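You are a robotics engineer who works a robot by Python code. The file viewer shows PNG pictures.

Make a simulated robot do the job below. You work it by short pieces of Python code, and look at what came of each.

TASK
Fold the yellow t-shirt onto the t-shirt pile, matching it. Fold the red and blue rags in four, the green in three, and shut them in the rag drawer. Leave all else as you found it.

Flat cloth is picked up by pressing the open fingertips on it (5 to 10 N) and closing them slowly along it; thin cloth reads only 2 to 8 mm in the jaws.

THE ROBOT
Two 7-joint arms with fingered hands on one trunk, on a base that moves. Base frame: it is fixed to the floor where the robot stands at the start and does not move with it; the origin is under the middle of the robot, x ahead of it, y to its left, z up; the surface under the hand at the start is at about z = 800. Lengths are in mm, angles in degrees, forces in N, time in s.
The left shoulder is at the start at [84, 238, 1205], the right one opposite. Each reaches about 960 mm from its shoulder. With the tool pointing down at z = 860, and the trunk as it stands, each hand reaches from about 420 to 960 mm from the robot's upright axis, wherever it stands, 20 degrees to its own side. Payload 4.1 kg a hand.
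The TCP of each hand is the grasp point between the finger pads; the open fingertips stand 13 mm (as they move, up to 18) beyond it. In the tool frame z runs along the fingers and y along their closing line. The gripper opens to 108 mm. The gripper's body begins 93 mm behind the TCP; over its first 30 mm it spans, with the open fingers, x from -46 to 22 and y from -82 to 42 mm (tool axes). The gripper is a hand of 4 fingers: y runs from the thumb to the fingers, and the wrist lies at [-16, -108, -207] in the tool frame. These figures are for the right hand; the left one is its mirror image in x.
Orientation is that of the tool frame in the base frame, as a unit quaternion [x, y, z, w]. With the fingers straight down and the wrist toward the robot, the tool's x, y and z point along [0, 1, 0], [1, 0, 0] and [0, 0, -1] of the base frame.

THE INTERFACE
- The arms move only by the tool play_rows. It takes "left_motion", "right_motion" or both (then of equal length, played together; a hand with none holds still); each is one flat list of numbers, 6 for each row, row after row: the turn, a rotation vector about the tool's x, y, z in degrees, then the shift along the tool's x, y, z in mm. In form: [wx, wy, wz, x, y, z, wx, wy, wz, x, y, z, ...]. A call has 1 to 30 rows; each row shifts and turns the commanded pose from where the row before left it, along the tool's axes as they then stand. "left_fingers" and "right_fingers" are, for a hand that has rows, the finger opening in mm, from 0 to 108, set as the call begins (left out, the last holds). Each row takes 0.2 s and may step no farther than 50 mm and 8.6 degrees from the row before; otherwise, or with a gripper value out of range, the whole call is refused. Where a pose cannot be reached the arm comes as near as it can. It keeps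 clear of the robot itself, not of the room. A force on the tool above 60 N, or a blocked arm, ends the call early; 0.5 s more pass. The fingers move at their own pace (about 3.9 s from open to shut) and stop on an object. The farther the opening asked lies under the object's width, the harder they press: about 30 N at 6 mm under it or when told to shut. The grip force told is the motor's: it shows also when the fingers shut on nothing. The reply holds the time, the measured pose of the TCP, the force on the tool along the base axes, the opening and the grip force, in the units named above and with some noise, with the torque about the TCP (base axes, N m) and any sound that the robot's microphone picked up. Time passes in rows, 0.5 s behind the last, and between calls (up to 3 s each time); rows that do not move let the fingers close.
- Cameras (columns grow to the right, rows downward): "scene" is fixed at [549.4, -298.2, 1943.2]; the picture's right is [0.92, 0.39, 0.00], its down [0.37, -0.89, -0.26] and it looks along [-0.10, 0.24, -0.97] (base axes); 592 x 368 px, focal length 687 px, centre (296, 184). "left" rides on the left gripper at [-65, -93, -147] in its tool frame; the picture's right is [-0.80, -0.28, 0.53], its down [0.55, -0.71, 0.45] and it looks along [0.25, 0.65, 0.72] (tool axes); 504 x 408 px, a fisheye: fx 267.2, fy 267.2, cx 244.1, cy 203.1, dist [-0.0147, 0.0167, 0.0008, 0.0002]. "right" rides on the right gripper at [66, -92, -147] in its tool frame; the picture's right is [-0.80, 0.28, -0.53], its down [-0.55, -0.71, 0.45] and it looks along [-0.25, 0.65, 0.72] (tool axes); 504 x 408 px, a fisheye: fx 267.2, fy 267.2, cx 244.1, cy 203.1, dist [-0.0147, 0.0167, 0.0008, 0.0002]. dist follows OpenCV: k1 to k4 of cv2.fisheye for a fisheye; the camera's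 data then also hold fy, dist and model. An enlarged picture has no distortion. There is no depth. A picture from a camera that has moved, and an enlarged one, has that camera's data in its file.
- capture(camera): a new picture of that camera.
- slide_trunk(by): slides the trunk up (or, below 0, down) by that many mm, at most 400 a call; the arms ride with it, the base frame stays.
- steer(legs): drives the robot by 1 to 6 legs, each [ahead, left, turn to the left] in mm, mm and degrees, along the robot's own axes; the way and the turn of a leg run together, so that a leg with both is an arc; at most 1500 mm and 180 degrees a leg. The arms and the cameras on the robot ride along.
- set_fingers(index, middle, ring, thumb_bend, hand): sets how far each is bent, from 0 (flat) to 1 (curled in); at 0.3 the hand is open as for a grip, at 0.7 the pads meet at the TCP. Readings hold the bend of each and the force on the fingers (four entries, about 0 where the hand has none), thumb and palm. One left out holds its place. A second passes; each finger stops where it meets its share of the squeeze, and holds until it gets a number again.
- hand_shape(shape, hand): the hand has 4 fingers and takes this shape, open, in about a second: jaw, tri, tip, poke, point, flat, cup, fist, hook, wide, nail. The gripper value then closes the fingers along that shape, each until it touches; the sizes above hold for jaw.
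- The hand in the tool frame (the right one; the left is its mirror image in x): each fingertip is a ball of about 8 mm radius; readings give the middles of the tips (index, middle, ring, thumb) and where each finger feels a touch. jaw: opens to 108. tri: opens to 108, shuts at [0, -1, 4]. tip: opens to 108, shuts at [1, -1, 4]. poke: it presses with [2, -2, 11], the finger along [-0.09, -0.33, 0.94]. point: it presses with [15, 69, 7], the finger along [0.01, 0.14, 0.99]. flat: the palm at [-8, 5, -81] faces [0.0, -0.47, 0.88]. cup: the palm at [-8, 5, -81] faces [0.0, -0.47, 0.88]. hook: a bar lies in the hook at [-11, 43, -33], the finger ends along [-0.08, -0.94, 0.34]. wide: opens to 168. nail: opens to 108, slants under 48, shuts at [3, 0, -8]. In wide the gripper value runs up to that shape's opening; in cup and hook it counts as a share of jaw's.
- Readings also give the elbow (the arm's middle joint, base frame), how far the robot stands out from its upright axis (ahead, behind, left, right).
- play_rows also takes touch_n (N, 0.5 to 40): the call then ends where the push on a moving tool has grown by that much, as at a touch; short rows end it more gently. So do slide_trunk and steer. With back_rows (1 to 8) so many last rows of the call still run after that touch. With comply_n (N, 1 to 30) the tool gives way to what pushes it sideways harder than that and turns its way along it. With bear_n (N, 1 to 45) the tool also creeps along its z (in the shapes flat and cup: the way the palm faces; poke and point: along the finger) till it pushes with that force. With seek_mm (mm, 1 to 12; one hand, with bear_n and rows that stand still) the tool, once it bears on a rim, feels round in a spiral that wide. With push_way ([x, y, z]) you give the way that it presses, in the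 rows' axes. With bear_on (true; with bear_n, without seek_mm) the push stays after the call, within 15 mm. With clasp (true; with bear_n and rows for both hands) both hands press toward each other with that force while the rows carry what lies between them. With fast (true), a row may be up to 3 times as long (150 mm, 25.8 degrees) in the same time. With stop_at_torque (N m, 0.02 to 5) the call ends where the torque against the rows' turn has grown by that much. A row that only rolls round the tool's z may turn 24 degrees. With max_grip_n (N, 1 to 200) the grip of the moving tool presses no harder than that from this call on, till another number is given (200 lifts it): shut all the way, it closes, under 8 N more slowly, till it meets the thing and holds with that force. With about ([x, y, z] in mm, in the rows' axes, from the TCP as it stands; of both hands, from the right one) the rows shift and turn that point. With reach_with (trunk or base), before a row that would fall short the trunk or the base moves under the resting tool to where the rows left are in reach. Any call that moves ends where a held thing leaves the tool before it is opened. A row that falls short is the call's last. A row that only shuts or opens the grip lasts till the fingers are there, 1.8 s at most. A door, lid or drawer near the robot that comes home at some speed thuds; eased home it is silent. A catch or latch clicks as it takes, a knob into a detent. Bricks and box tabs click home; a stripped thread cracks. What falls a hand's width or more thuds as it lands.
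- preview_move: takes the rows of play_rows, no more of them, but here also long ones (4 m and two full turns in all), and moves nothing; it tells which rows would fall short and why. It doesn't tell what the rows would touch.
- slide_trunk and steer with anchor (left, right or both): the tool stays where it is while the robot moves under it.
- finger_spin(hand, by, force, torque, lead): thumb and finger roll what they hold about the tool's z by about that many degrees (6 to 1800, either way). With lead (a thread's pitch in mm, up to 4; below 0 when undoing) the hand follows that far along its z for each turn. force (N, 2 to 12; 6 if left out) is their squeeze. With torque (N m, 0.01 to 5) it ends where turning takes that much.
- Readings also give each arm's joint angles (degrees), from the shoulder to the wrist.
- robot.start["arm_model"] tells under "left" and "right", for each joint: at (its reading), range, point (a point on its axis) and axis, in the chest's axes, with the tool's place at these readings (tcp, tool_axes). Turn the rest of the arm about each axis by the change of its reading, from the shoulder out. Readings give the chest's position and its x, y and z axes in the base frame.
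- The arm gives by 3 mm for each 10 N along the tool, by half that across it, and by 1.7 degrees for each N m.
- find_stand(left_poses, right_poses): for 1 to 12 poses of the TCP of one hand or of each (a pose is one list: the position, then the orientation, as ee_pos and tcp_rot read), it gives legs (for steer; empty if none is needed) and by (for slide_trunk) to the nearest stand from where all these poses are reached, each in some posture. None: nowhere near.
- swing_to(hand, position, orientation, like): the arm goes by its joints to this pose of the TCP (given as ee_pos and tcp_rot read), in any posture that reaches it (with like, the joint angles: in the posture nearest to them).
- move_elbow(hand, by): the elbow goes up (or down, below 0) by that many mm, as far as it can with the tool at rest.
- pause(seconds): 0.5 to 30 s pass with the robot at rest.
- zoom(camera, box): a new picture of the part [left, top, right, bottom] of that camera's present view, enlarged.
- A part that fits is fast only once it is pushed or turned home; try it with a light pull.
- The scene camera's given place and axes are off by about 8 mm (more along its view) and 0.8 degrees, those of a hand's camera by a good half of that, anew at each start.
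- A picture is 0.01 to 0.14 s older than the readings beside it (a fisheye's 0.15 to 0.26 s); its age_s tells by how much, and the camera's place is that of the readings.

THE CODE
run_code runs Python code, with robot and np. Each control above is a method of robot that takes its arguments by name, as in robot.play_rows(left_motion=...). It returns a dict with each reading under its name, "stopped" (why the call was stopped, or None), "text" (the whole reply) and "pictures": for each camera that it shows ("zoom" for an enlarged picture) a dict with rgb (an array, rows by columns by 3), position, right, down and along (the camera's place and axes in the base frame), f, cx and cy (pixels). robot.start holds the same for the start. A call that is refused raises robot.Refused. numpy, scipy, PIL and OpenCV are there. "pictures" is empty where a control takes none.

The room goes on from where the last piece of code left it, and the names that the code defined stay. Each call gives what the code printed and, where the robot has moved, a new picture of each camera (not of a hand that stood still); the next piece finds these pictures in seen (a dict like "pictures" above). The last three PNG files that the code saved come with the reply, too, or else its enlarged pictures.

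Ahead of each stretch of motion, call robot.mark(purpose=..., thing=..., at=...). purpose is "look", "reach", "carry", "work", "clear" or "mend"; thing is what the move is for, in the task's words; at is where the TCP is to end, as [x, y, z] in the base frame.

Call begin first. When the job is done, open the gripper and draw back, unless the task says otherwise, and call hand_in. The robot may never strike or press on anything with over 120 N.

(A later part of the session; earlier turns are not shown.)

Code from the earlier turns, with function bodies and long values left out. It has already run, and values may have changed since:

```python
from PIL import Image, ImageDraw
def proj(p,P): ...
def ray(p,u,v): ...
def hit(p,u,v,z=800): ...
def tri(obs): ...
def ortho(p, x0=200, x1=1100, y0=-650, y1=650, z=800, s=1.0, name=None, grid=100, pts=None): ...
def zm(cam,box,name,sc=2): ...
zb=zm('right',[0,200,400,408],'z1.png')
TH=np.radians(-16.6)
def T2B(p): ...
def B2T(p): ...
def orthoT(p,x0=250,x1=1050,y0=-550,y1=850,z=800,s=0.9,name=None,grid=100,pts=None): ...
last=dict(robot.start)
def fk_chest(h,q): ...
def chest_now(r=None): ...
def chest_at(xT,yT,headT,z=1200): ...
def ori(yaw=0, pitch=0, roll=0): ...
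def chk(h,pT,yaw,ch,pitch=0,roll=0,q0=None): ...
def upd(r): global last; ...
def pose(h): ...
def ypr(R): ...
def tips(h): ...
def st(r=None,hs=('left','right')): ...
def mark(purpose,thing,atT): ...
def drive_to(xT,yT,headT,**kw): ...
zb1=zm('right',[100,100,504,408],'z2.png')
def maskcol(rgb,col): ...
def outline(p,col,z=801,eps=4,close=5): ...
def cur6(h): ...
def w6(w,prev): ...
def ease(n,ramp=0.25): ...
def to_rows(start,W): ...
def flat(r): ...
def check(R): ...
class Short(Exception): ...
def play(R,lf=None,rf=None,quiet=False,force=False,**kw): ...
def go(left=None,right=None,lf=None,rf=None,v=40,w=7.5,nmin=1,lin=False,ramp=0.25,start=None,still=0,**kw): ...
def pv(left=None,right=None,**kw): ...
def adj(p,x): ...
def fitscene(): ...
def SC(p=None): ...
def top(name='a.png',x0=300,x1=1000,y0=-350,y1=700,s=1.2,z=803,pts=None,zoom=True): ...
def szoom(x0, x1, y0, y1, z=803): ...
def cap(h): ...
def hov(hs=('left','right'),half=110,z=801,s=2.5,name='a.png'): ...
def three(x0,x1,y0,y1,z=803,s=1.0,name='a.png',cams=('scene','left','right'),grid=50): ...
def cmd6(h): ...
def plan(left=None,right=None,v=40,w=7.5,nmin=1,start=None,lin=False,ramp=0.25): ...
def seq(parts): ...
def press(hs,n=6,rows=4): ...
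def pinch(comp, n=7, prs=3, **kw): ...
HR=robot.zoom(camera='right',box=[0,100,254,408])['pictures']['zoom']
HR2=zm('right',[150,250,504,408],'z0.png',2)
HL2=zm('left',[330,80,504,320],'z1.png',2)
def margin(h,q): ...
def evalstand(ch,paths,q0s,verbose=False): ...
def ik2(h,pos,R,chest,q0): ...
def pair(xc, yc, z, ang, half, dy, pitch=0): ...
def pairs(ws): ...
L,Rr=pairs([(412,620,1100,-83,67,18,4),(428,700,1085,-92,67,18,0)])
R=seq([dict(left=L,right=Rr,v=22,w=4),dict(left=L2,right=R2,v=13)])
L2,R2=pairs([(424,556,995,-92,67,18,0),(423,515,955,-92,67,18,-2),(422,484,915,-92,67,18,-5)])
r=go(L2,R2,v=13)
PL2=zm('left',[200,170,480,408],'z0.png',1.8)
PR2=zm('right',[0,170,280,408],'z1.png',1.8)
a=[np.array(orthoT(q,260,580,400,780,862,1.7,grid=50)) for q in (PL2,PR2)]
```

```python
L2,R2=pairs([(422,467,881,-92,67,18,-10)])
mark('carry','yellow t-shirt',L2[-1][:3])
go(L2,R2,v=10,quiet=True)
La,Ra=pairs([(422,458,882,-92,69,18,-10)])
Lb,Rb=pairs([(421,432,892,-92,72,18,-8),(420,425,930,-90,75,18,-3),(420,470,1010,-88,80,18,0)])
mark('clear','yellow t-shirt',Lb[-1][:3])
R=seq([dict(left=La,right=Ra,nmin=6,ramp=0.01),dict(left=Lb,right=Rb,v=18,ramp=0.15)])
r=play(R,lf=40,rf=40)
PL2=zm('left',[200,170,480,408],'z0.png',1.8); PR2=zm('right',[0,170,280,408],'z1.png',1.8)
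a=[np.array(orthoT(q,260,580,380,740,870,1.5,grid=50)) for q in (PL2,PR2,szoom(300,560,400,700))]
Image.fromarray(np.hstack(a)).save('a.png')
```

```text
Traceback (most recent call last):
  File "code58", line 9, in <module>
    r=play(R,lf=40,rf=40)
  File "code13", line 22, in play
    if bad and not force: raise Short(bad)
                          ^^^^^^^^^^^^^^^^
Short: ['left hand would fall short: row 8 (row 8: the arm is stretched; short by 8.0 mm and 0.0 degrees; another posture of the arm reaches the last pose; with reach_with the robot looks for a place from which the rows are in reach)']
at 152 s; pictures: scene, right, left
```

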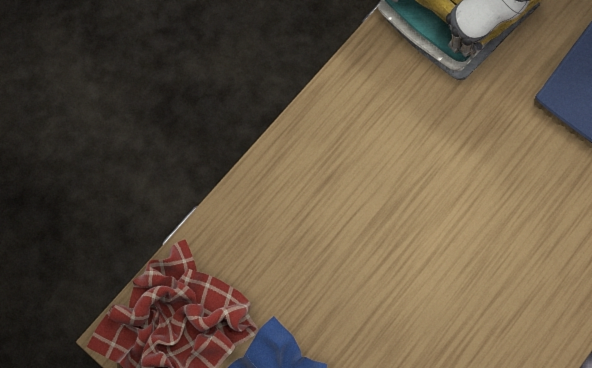

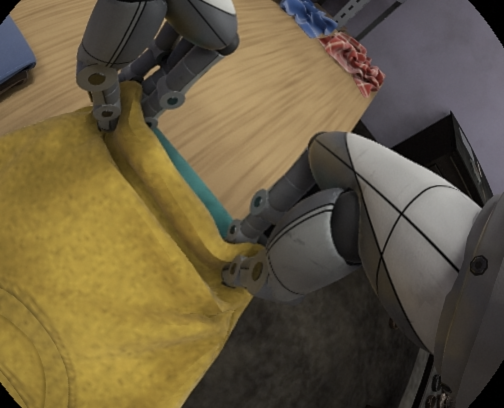

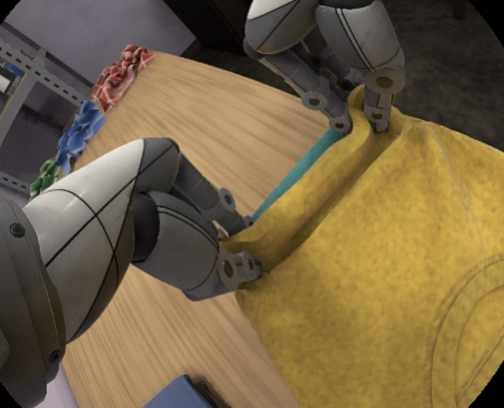

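```python
La,Ra=pairs([(422,459,882,-92,69,17,-6)])
Lb,Rb=pairs([(421,433,893,-90,72,15,0),(420,428,930,-89,75,15,2),(420,470,1010,-88,80,18,0)])
mark('clear','yellow t-shirt',Lb[-1][:3])
R=seq([dict(left=La,right=Ra,nmin=6,ramp=0.01),dict(left=Lb,right=Rb,v=18,ramp=0.15)])
r=play(R,lf=40,rf=40)
PL2=zm('left',[200,170,480,408],'z0.png',1.8); PR2=zm('right',[0,170,280,408],'z1.png',1.8)
a=[np.array(orthoT(q,260,580,380,740,870,1.5,grid=50)) for q in (PL2,PR2,szoom(300,560,400,700))]
Image.fromarray(np.hstack(a)).save('a.png')
```

```text
left T [ 500.5  473.1 1010.4] ypr [-1.06e+02 -0.00e+00  1.00e-01] F [ 1.8 -1.4  0.4] gap 41.2 grip 0.0 ff [0.0, 0.0, 0.1, 0.1, 0.0, 0.0] elb [ 635.  909. 1237.] q [ 66.  37. -65.  78.  62. -51.  20.]
right T [ 340.3  466.2 1011. ] ypr [-69.8  -0.   -0.1] F [ 1.9 -0.4 -0.2] gap 41.6 grip 0.1 ff [0.0, 0.0, 0.0, 0.1, 0.1, 0.1] elb [ -47.  647. 1234.] q [ 67.  34. -74.  92.  37. -73.  79.]
t 156.3 robot T [ 131. 1184.] -69.3 chest z 1328.9
at 156 s; pictures: scene, right, left, z0.png, z1.png, a.png
```

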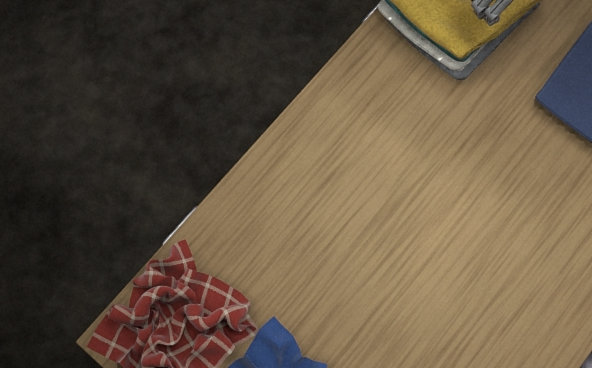

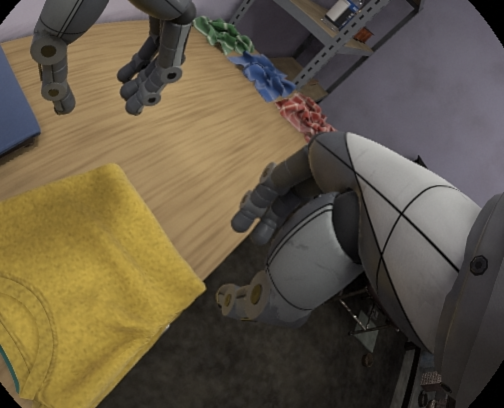

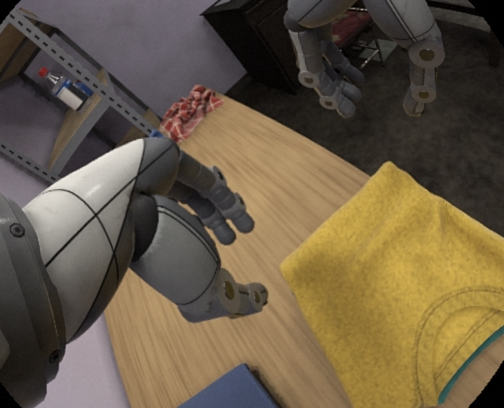

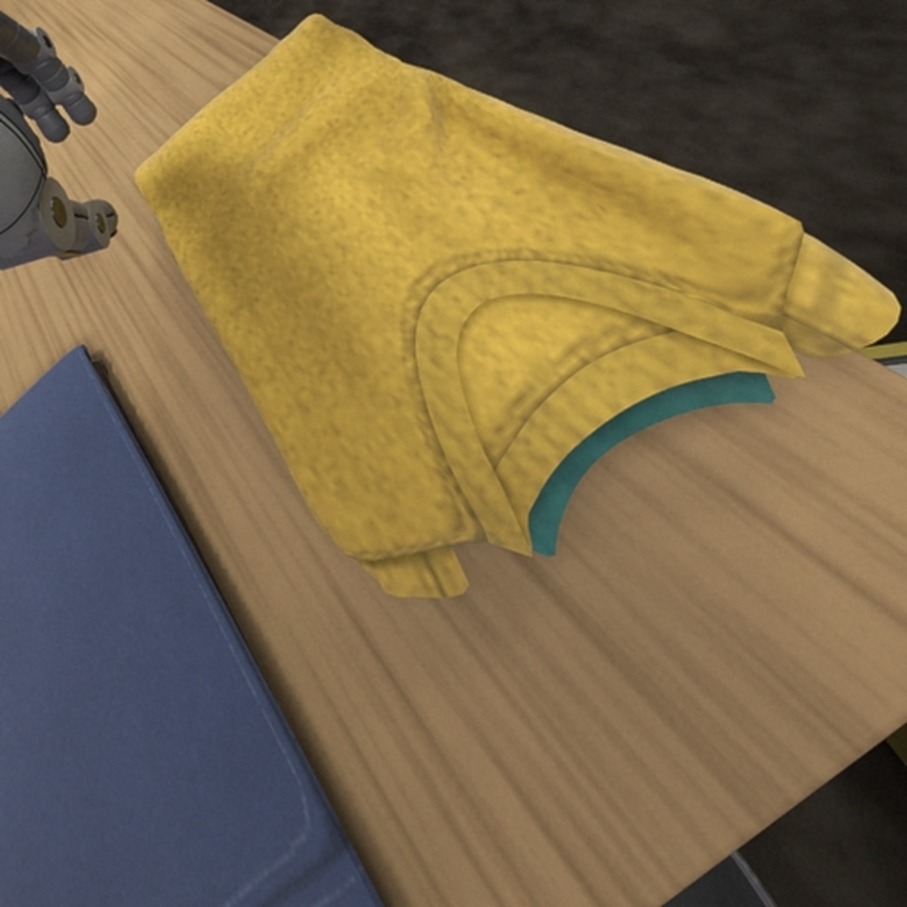

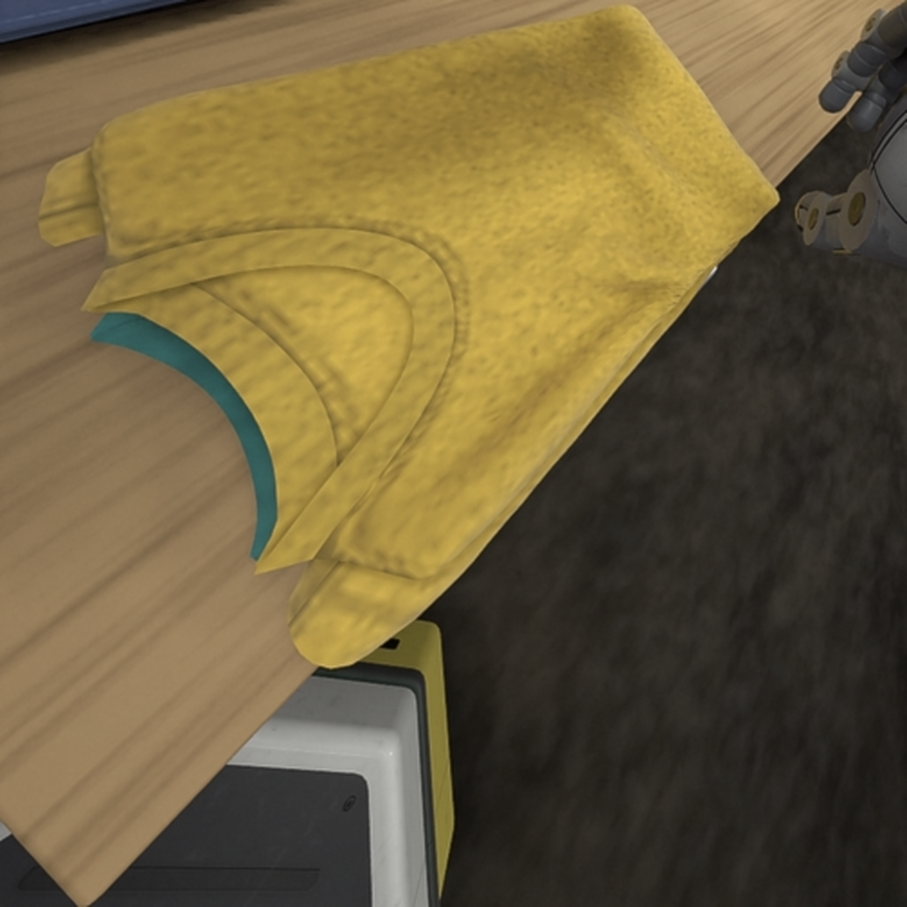

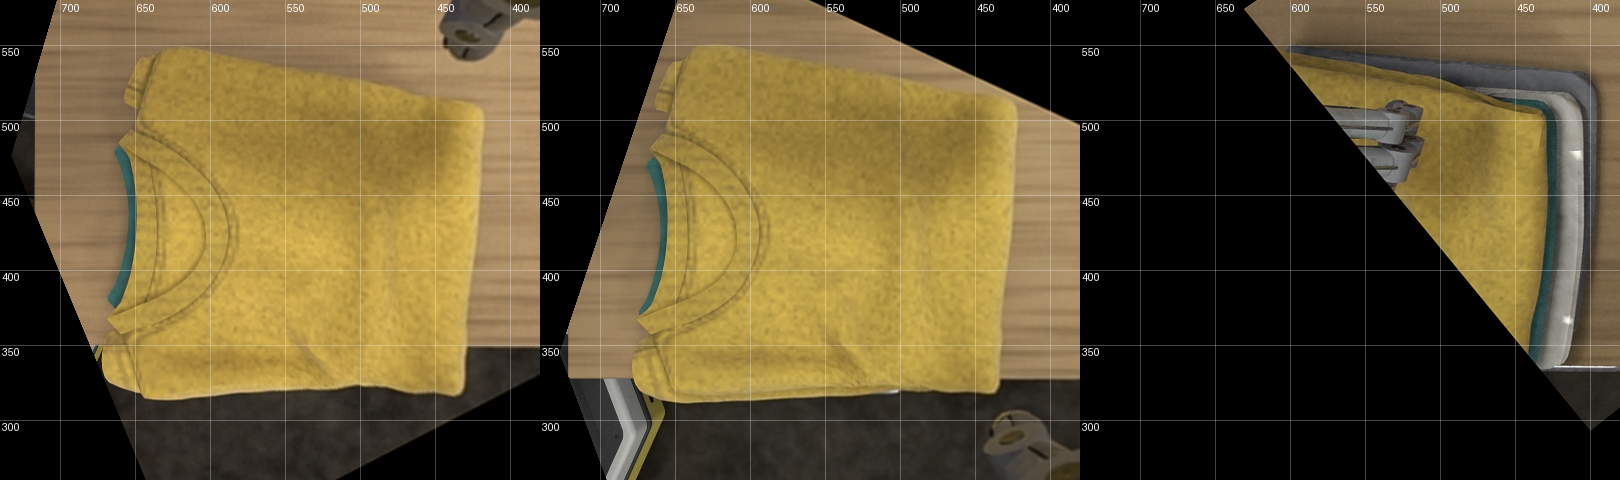

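```python
k=1.8
for n,a,b in [('far shoulder',(352,555),(98,135)),('near shoulder',(803,226),(432,578)),('far collar',(530,555),(82,308)),('near collar',(804,376),(258,573)),('neck',(417,320),(462,290)),('hem far',(462,596),(45,243)),('fold far',(136,176),(628,6)),('fold near',(318,15),(778,198)),('teal collar',(554,556),(92,338))]:
    X,res=tri([(PL2,a[0]/k,a[1]/k),(PR2,b[0]/k,b[1]/k)]); print(n,B2T(X).round(),res)
```

```text
far shoulder [544. 637. 870.] [3.8 3.8]
near shoulder [322. 645. 882.] [2.6 2.6]
far collar [486. 667. 858.] [3.1 3.1]
near collar [367. 672. 868.] [3. 3.]
neck [432. 604. 659.] [2.5 2.5]
hem far [521. 668. 846.] [3.2 3.2]
fold far [506. 431. 882.] [1.6 1.6]
fold near [320. 439. 874.] [0.2 0.2]
teal collar [480. 676. 840.] [2.8 2.8]
at 156 s; pictures: none, as the robot has not moved
```

```python
def hitx(p,u,v,xT):
    d=B2T(ray(p,u,v)); o=B2T(p['position']); return o+d*(xT-o[0])/d[0]
for n,a,b in [('label LL',(HR2,276/2,503/2),(HL2,712/2,454/2)),('label UL',(HR2,305/2,436/2),(HL2,622/2,358/2)),('front LL',(HR2,36/2,499/2),(HL2,503/2,818/2)),('handle root L',(HR2,296/2,574/2),(HL2,858/2,477/2))]:
    X,res=tri([a,b]); print(n,B2T(X).round(),res)
for n,a,b in [('root L',(HR2,296/2,574/2),(HR,811/2,618/2)),('root R',(HR2,440/2,657/2),(HR,906/2,765/2)),('bend R',(HR2,486/2,730/2),(HR,880/2,846/2)),('bend L',(HR2,335/2,642/2),(HR,785/2,695/2)),('label UL',(HR2,305/2,436/2),(HR,812/2,586/2))]:
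    X,res=tri([a,b]); print(n,B2T(X).round(),res)
for n,(u,v) in [('LL',(36,499)),('UL',(137,318)),('LR',(639,840)),('UR',(683,655))]: print(n,hitx(HR2,u/2,v/2,318).round())
SHL=zm('left',[0,20,230,200],'z0.png',2)
SHR=zm('right',[180,0,420,150],'z1.png',2)
zm('scene',[70,225,330,368],'z2.png',2)
```

```text
label LL [358. -25. 712.] [2.8 2.8]
label UL [357. -23. 757.] [1.8 1.8]
front LL [347. 120. 651.] [2.7 2.7]
handle root L [363. -61. 679.] [3.1 3.1]
root L [320. -30. 695.] [0.5 0.5]
root R [ 320. -129.  695.] [1.1 1.1]
bend R [ 288. -129.  692.] [0.2 0.2]
bend L [288. -38. 693.] [0.9 0.9]
label UL [306.  17. 763.] [6.6 6.6]
LL [318. 124. 665.]
UL [318. 126. 771.]
LR [ 318. -287.  665.]
UR [ 318. -287.  766.]
at 156 s; pictures: z0.png, z1.png, z2.png
```

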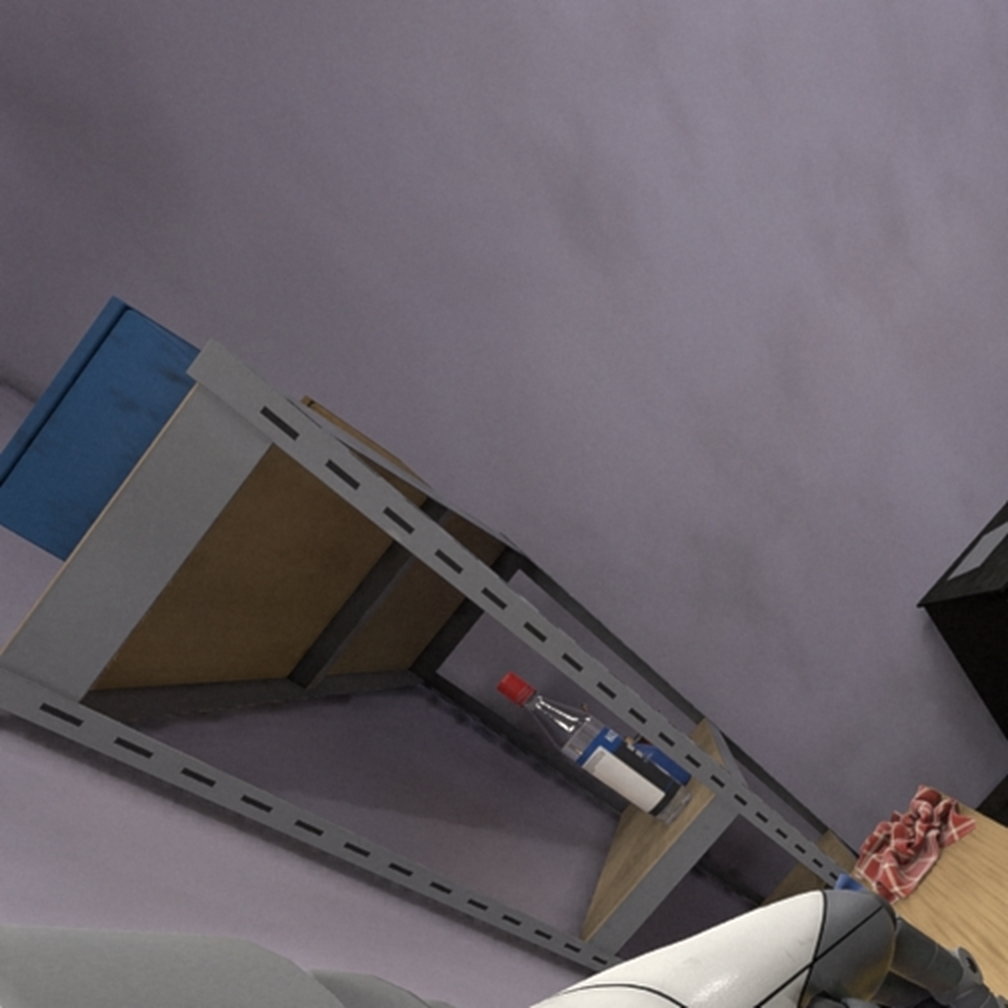

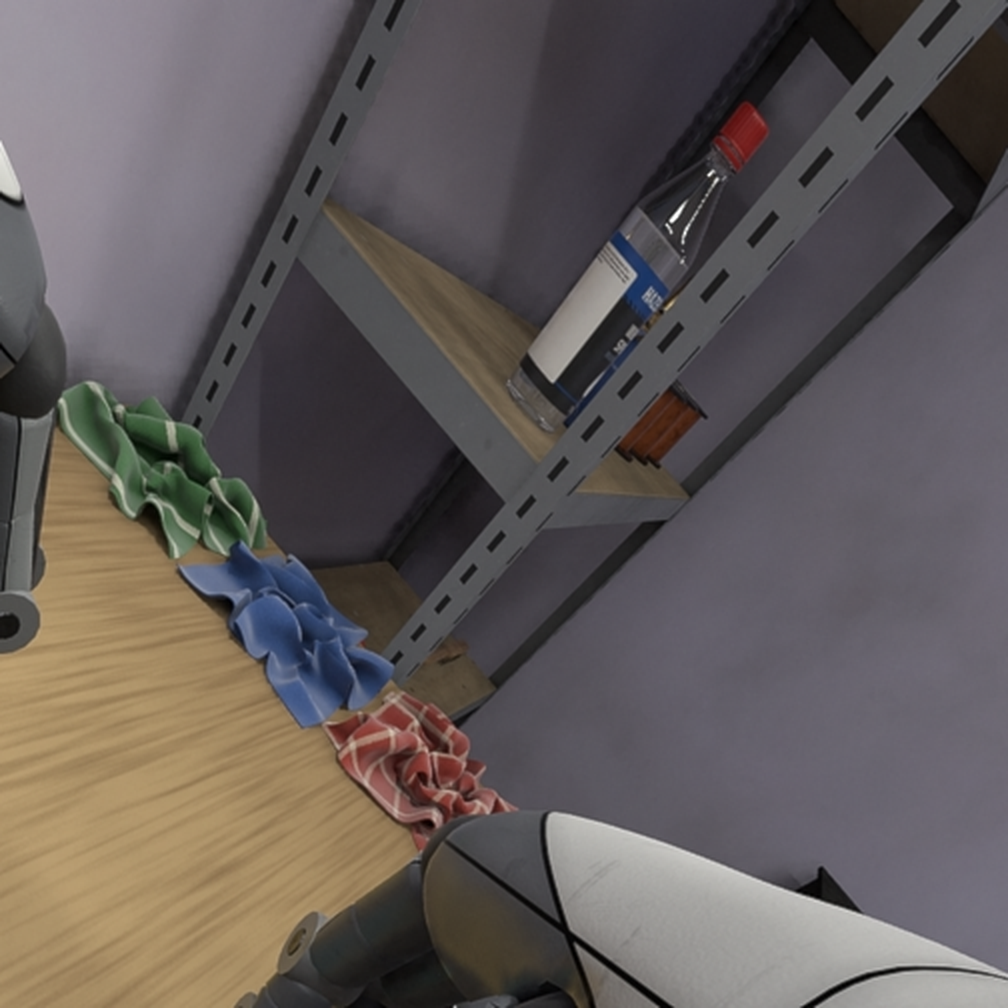

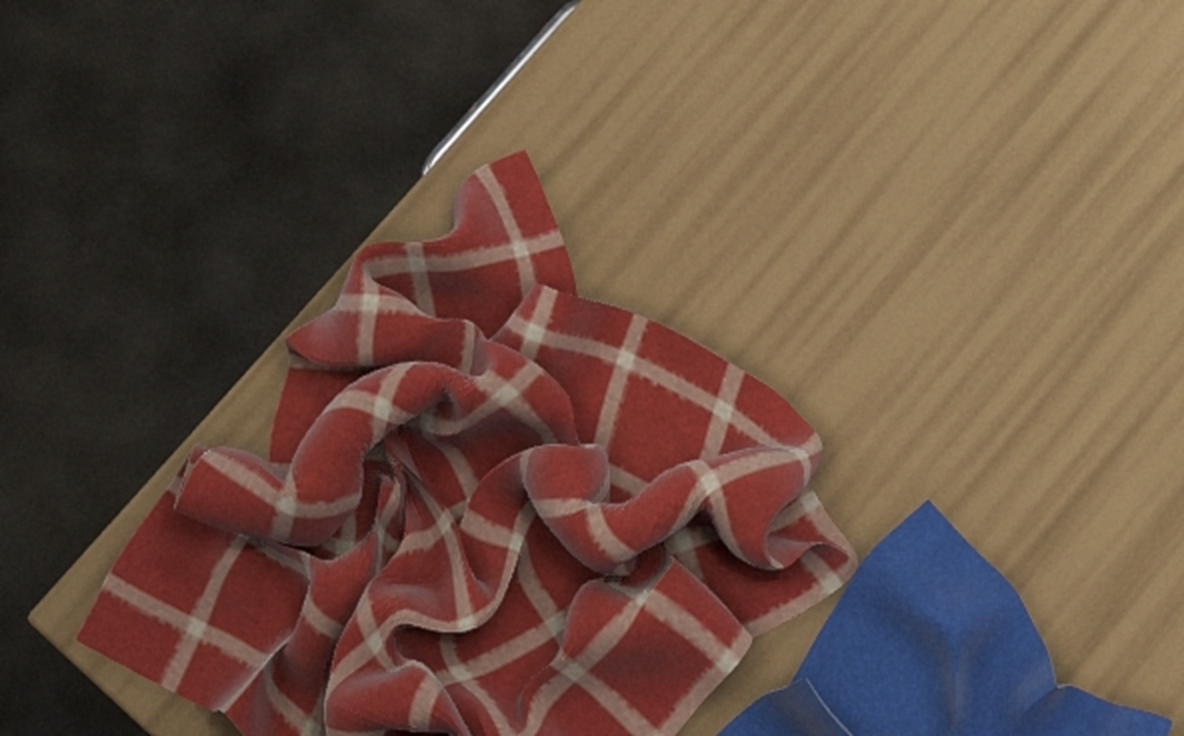

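```python
def az_int(obs):
    A=[];b=[]
    for p,u,v in obs:
        d=B2T(ray(p,u,v))[:2]; d/=np.linalg.norm(d); n=np.array([-d[1],d[0]]); A.append(n); b.append(n@B2T(p['position'])[:2])
    return np.linalg.lstsq(np.array(A),np.array(b),rcond=None)[0].round()
print('front post',az_int([(zb,900/2,648/2),(zb1,450/2,462/2),(SHR,628/2,385/2),(SHL,536/2,632/2),(HR2,620/2,100/2)]))
print('back post',az_int([(zb1,700/2,85/2),(SHR,313/2,182/2),(SHL,258/2,803/2)]))
def hity(p,u,v,yT):
    d=B2T(ray(p,u,v)); o=B2T(p['position']); return o+d*(yT-o[1])/d[1]
print(hity(SHR,540/2,465/2,-380).round(),hity(SHR,325/2,205/2,-380).round(),hity(SHR,505/2,500/2,-380).round())
a=[np.array(orthoT(q,280,560,-360,-60,803,2.2,grid=20)) for q in (szoom(300,540,-340,-90),zb1)]
Image.fromarray(np.hstack(a)).save('a.png')
```

```text
front post [ 572. -411.]
back post [ 912. -333.]
[ 587. -380. 1030.] [ 919. -380. 1032.] [ 592. -380.  990.]
at 156 s; pictures: a.png
```

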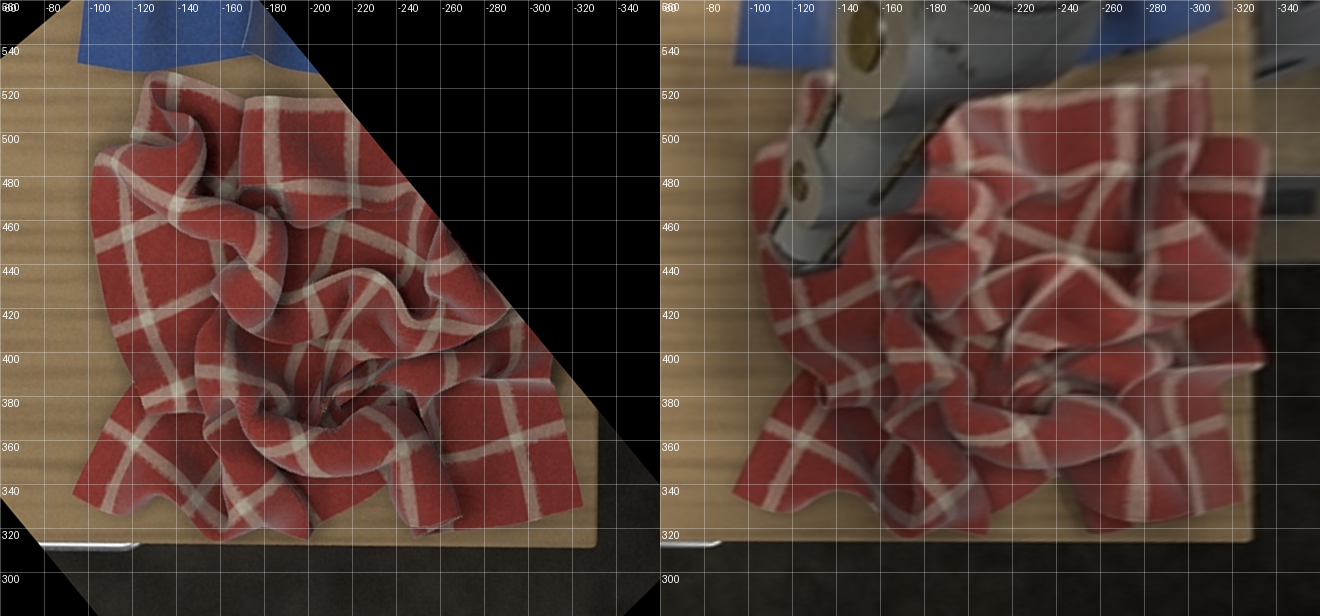

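```python
def leg_to(xT,yT,headT):
    x,y,a=last['robot x, y, heading']; d=T2B([xT,yT,0])[:2]-[x,y]; da=np.degrees(TH)+headT-a
    c,s=np.cos(np.radians(a)),np.sin(np.radians(a)); dl=np.array([c*d[0]+s*d[1],-s*d[0]+c*d[1]]); t=np.radians(da)
    if abs(t)>1e-3:
        V=np.array([[np.sin(t),-(1-np.cos(t))],[1-np.cos(t),np.sin(t)]])/t; dl=np.linalg.solve(V,dl)
    return [float(dl[0]),float(dl[1]),float(da)]
def drive_to(xT,yT,headT,parts=1,**kw):
    l=leg_to(xT,yT,headT); print('leg',np.round(l,1))
    return upd(robot.steer(legs=[[v/parts for v in l]]*parts,**kw))
mark('reach','red rag',[555,-100,1010])
r=drive_to(-200,-170,0,parts=2); st(r)
```

```text
leg [  529.7 -1385.1    69.3]
left T [ 585.7  -73.7 1010.4] ypr [-36.7   0.    0.1] F [1.3 0.1 0.5] gap 41.2 grip 0.0 ff [0.0, 0.1, 0.0, 0.1, 0.0, 0.0] elb [ 226.  206. 1237.] q [ 66.  37. -65.  78.  62. -51.  20.]
right T [ 534.6 -226.  1010.9] ypr [-0.6 -0.2  0.1] F [ 3.4  1.3 -1.1] gap 41.6 grip 0.0 ff [0.1, 0.0, 0.0, 0.0, 0.0, 0.0] elb [ 230. -525. 1233.] q [ 67.  34. -74.  92.  37. -72.  79.]
t 164.1 robot T [-206. -171.] -0.2 chest z 1328.9
at 164 s; pictures: scene, right, left
```

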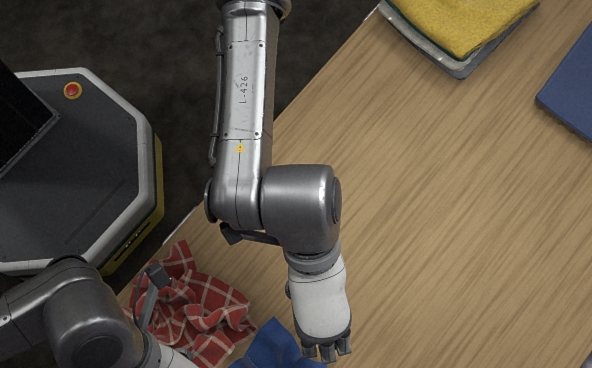

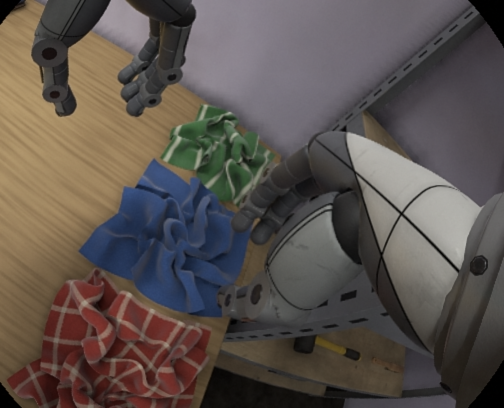

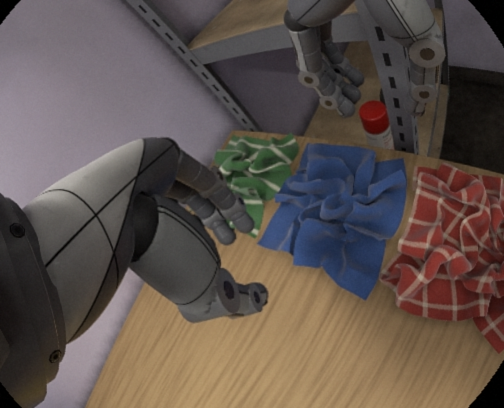

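```python
GR=zm('right',[150,90,285,215],'z0.png',2); BR=zm('right',[70,150,260,325],'z1.png',2)
GL=robot.zoom(camera='left',box=[200,120,310,240])['pictures']['zoom']; BL=robot.zoom(camera='left',box=[250,130,420,305])['pictures']['zoom']
a=[np.array(orthoT(q,720,980,-350,-70,805,2.2,grid=20)) for q in (GR,GL)]
b=[np.array(orthoT(q,500,760,-350,-70,805,2.2,grid=20)) for q in (BR,BL)]
Image.fromarray(np.vstack([np.hstack(a),np.hstack(b)])).save('a.png')
```

```text
at 164 s; pictures: z0.png, z1.png, a.png
```

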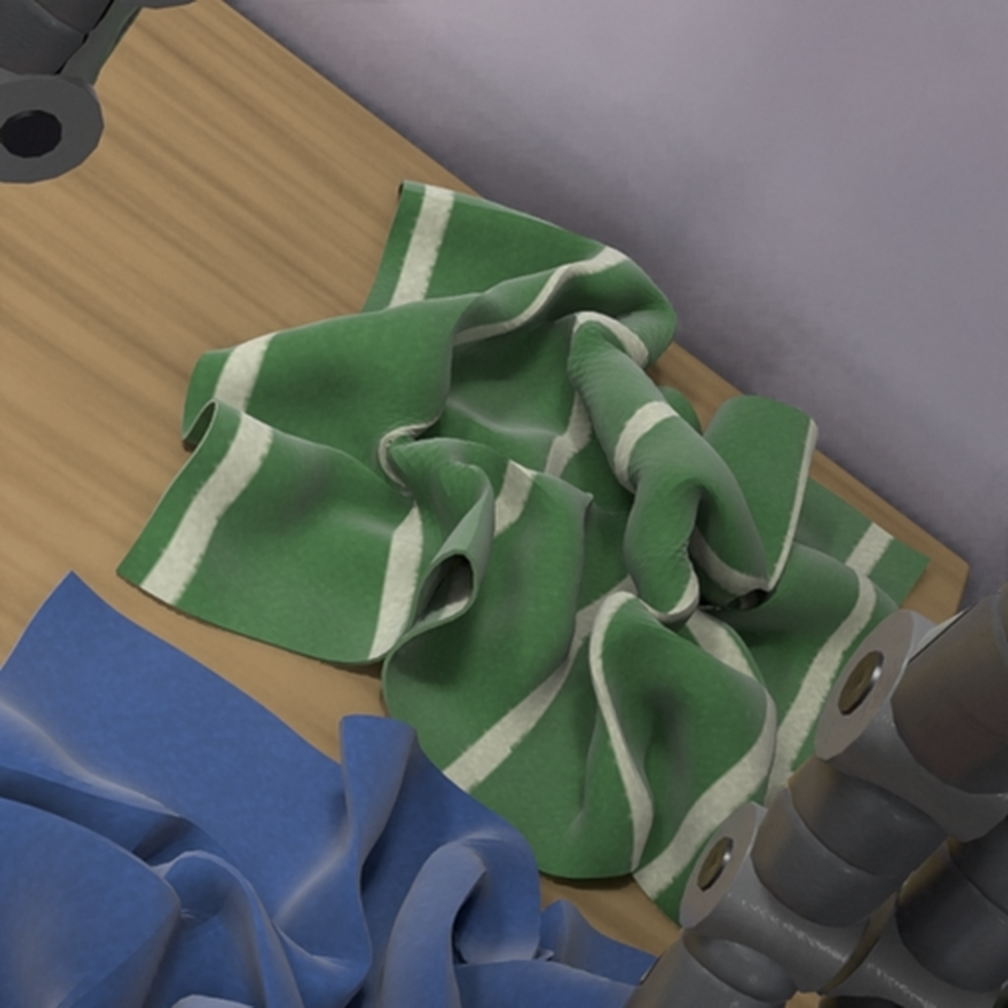

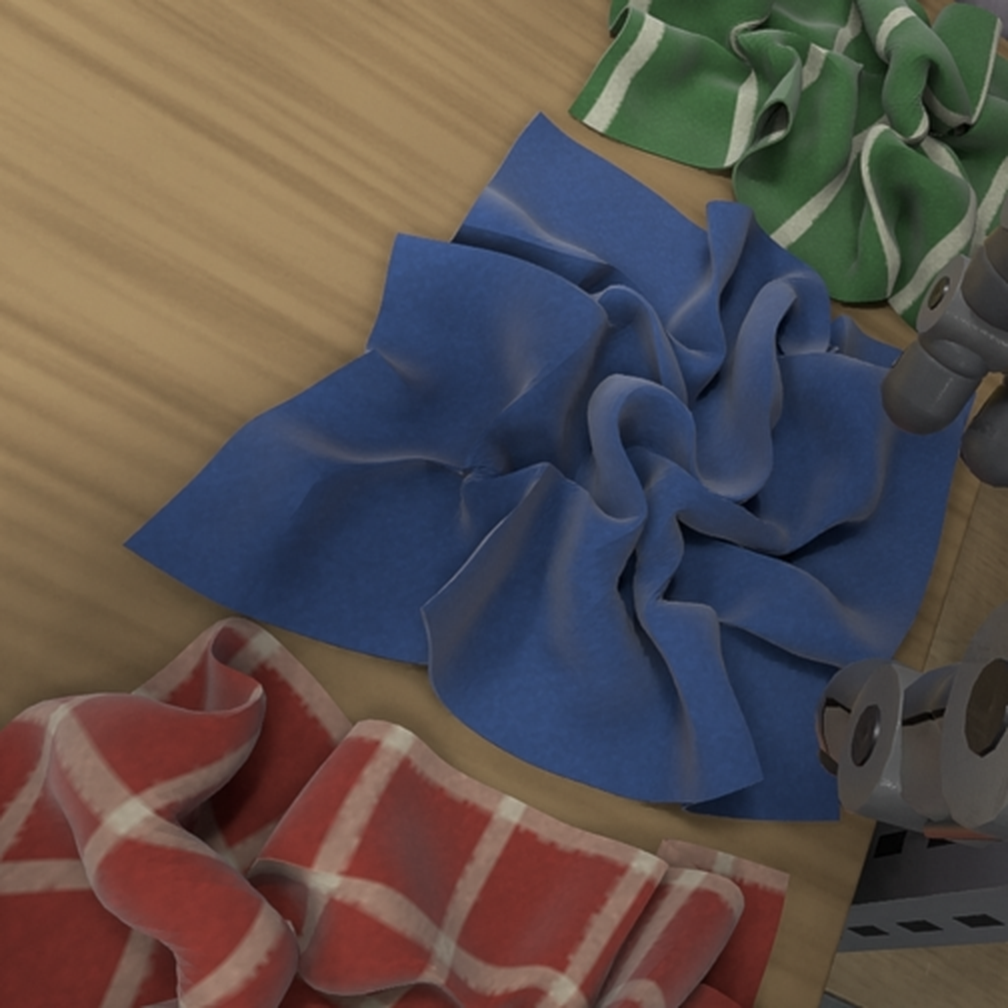

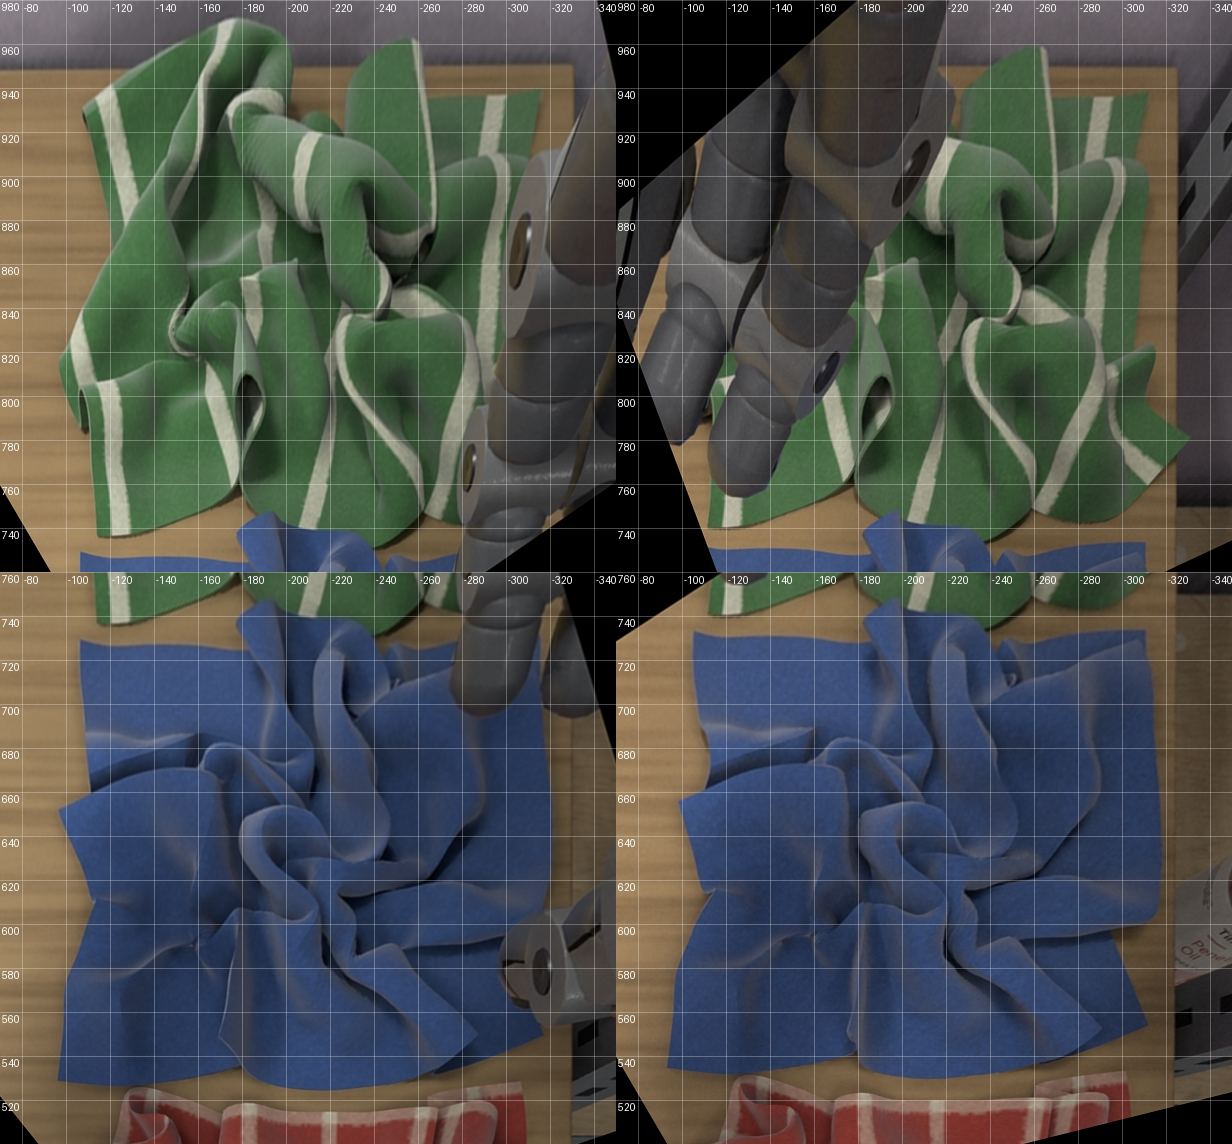

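```python
mark('reach','red rag',[345,-124,870])
r=go([[450,-95,945,-55,1,0],[345,-124,870,-70,1.5,0]],[[430,-265,945,20,1,0],[357,-298,870,38,1.5,0]],lf=32,rf=36)
def hz(h,box=[140,170,360,390]): return robot.zoom(camera=h,box=box)['pictures']['zoom']
def hov(hs=('left','right'),half=70,z=803,s=4,name='a.png'):
    ims=[]
    for h in hs:
        c=cur6(h); p=hz(h)
        x0=int(c[0]-half); y0=int(c[1]-half)
        ims.append(np.array(orthoT(p,x0,x0+2*half,y0,y0+2*half,z,s,grid=20,pts=tips(h))))
    Image.fromarray(np.hstack(ims)).save(name)
hov()
zm('right',[60,120,280,340],'z0.png',1.6);zm('left',[220,130,440,350],'z1.png',1.6)
```

```text
left T [ 345.2 -125.2  869.6] ypr [-70.1   1.3   0.1] F [0.8 0.2 2. ] gap 31.6 grip 0.1 ff [0.0, 0.0, 0.0, 0.0, 0.1, 0.0] elb [ 146.  274. 1149.] q [ 47.  43. -75. 109.  51. -41.   7.]
right T [ 357.  -299.1  869.5] ypr [38.1  1.5  0. ] F [ 2.5 -0.6  2. ] gap 35.2 grip 0.0 ff [0.1, 0.0, 0.1, 0.0, 0.0, 0.0] elb [ 118. -664. 1183.] q [ 47.  54. -84. 112.  19. -41.  59.]
t 166.5 robot T [-206. -171.] -0.2 chest z 1328.5
at 167 s; pictures: scene, right, left, a.png, z0.png, z1.png
```

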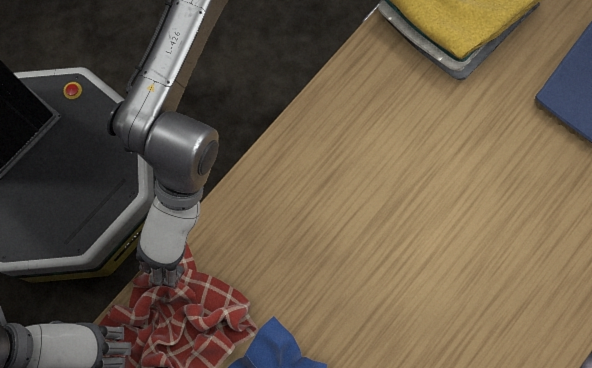

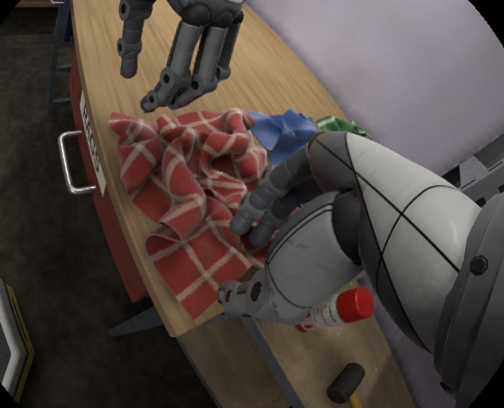

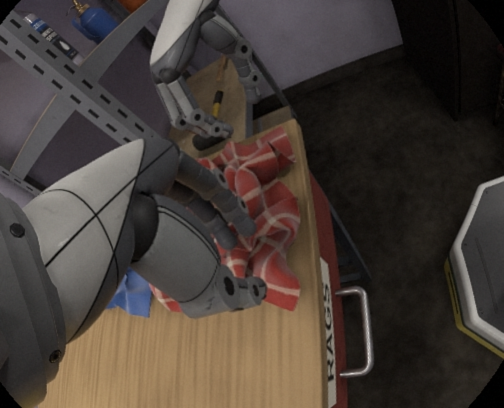

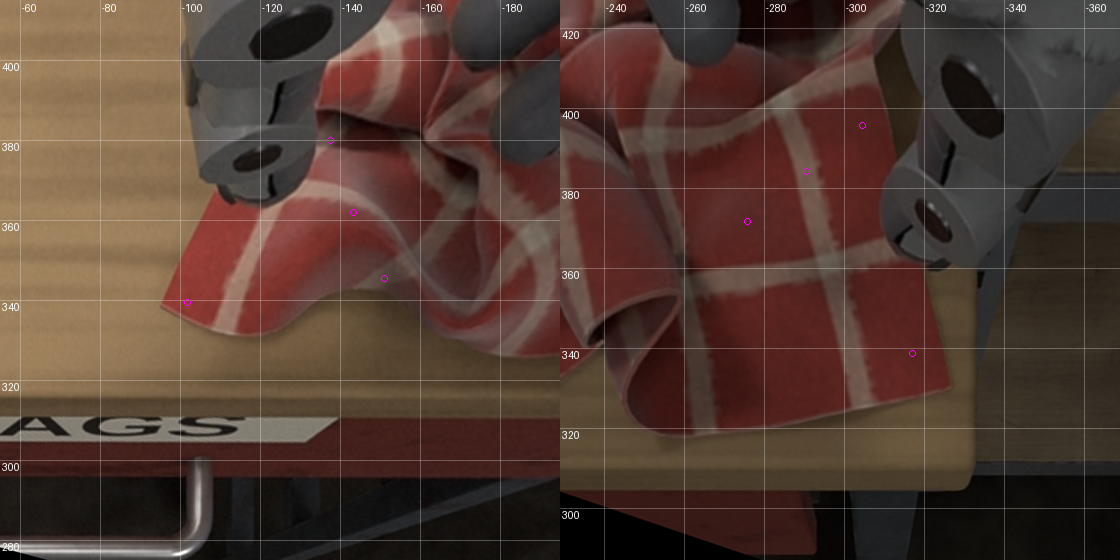

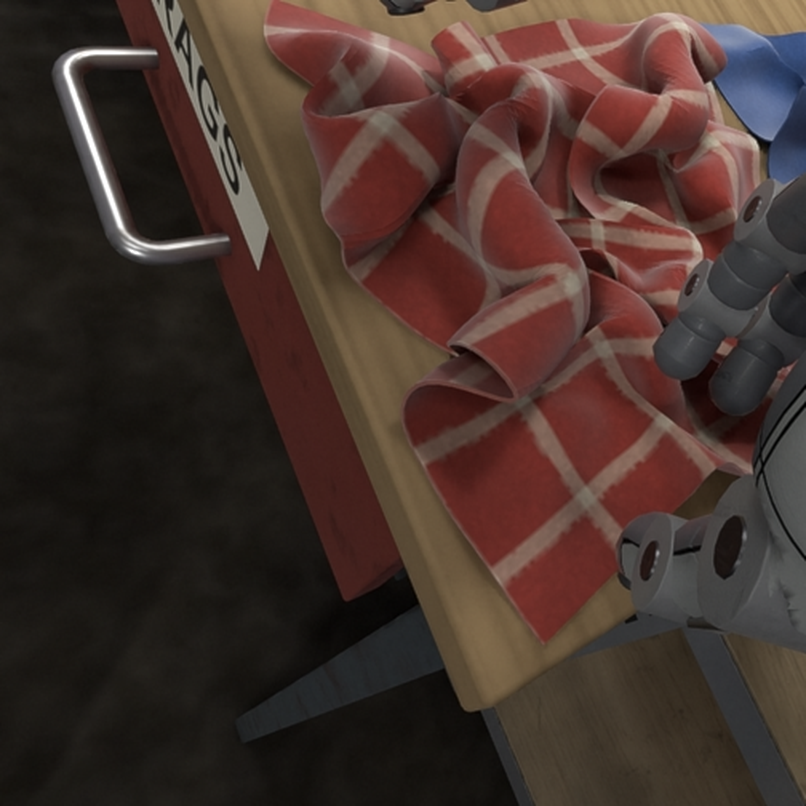

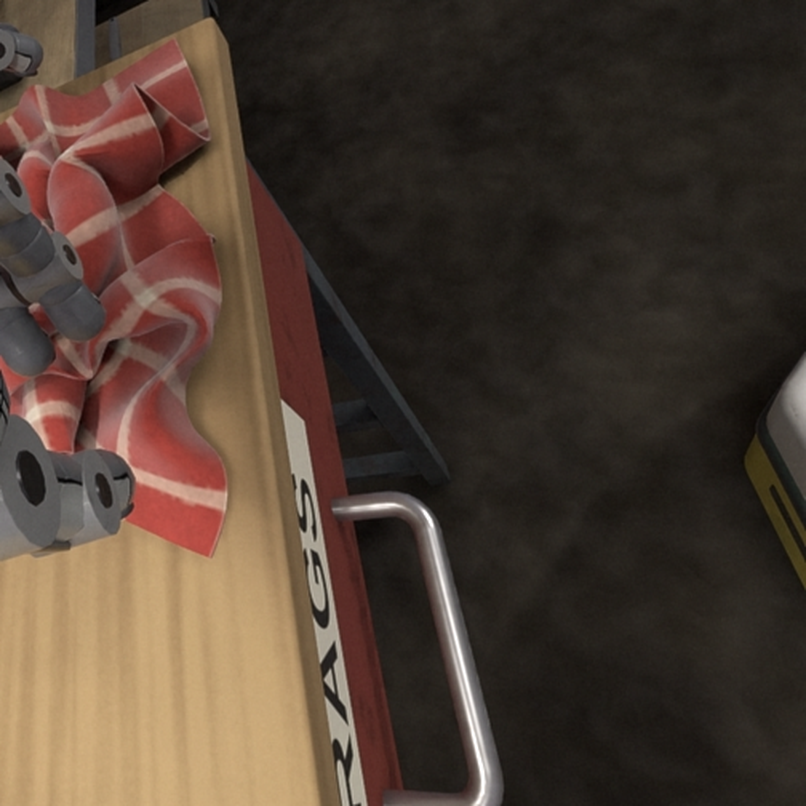

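```python
mark('reach','red rag',[346,-127,813])
r=go([[346,-127,813.5,-72,1.5,0]],[[357,-297,813.5,40,1.5,0]],v=15,quiet=True)
r=pinch({'left':0,'right':0},n=8)
zm('left',[170,170,330,330],'z0.png',1.2);zm('right',[170,170,330,330],'z1.png',1.2)
```

```text
left T [ 345.9 -126.   813.8] ypr [-71.9   1.8  -0.1] F [1.9 2.7 7.5] gap 0.0 grip 29.8 ff [0.0, 0.2, 0.0, 0.0, 0.0, 0.0] elb [ 141.  257. 1127.] q [ 45.  40. -77. 100.  53. -35.   0.]
right T [ 358.7 -296.3  814.3] ypr [39.9  1.6 -0.1] F [0.9 1.2 7.4] gap 0.0 grip 30.3 ff [0.0, 0.1, 0.0, 0.0, 0.0, 0.0] elb [ 110. -648. 1147.] q [ 42.  49. -84. 104.  16. -35.  56.]
t 173.6 robot T [-206. -171.] -0.2 chest z 1328.5
left tips [[337.0, -134.0, 808.0], [354.0, -114.0, 815.0], [371.0, -118.0, 814.0], [344.0, -126.0, 811.0]]
right tips [[354.0, -289.0, 810.0], [370.0, -302.0, 809.0], [377.0, -318.0, 815.0], [349.0, -304.0, 810.0]]
at 174 s; pictures: scene, right, left, z0.png, z1.png
```

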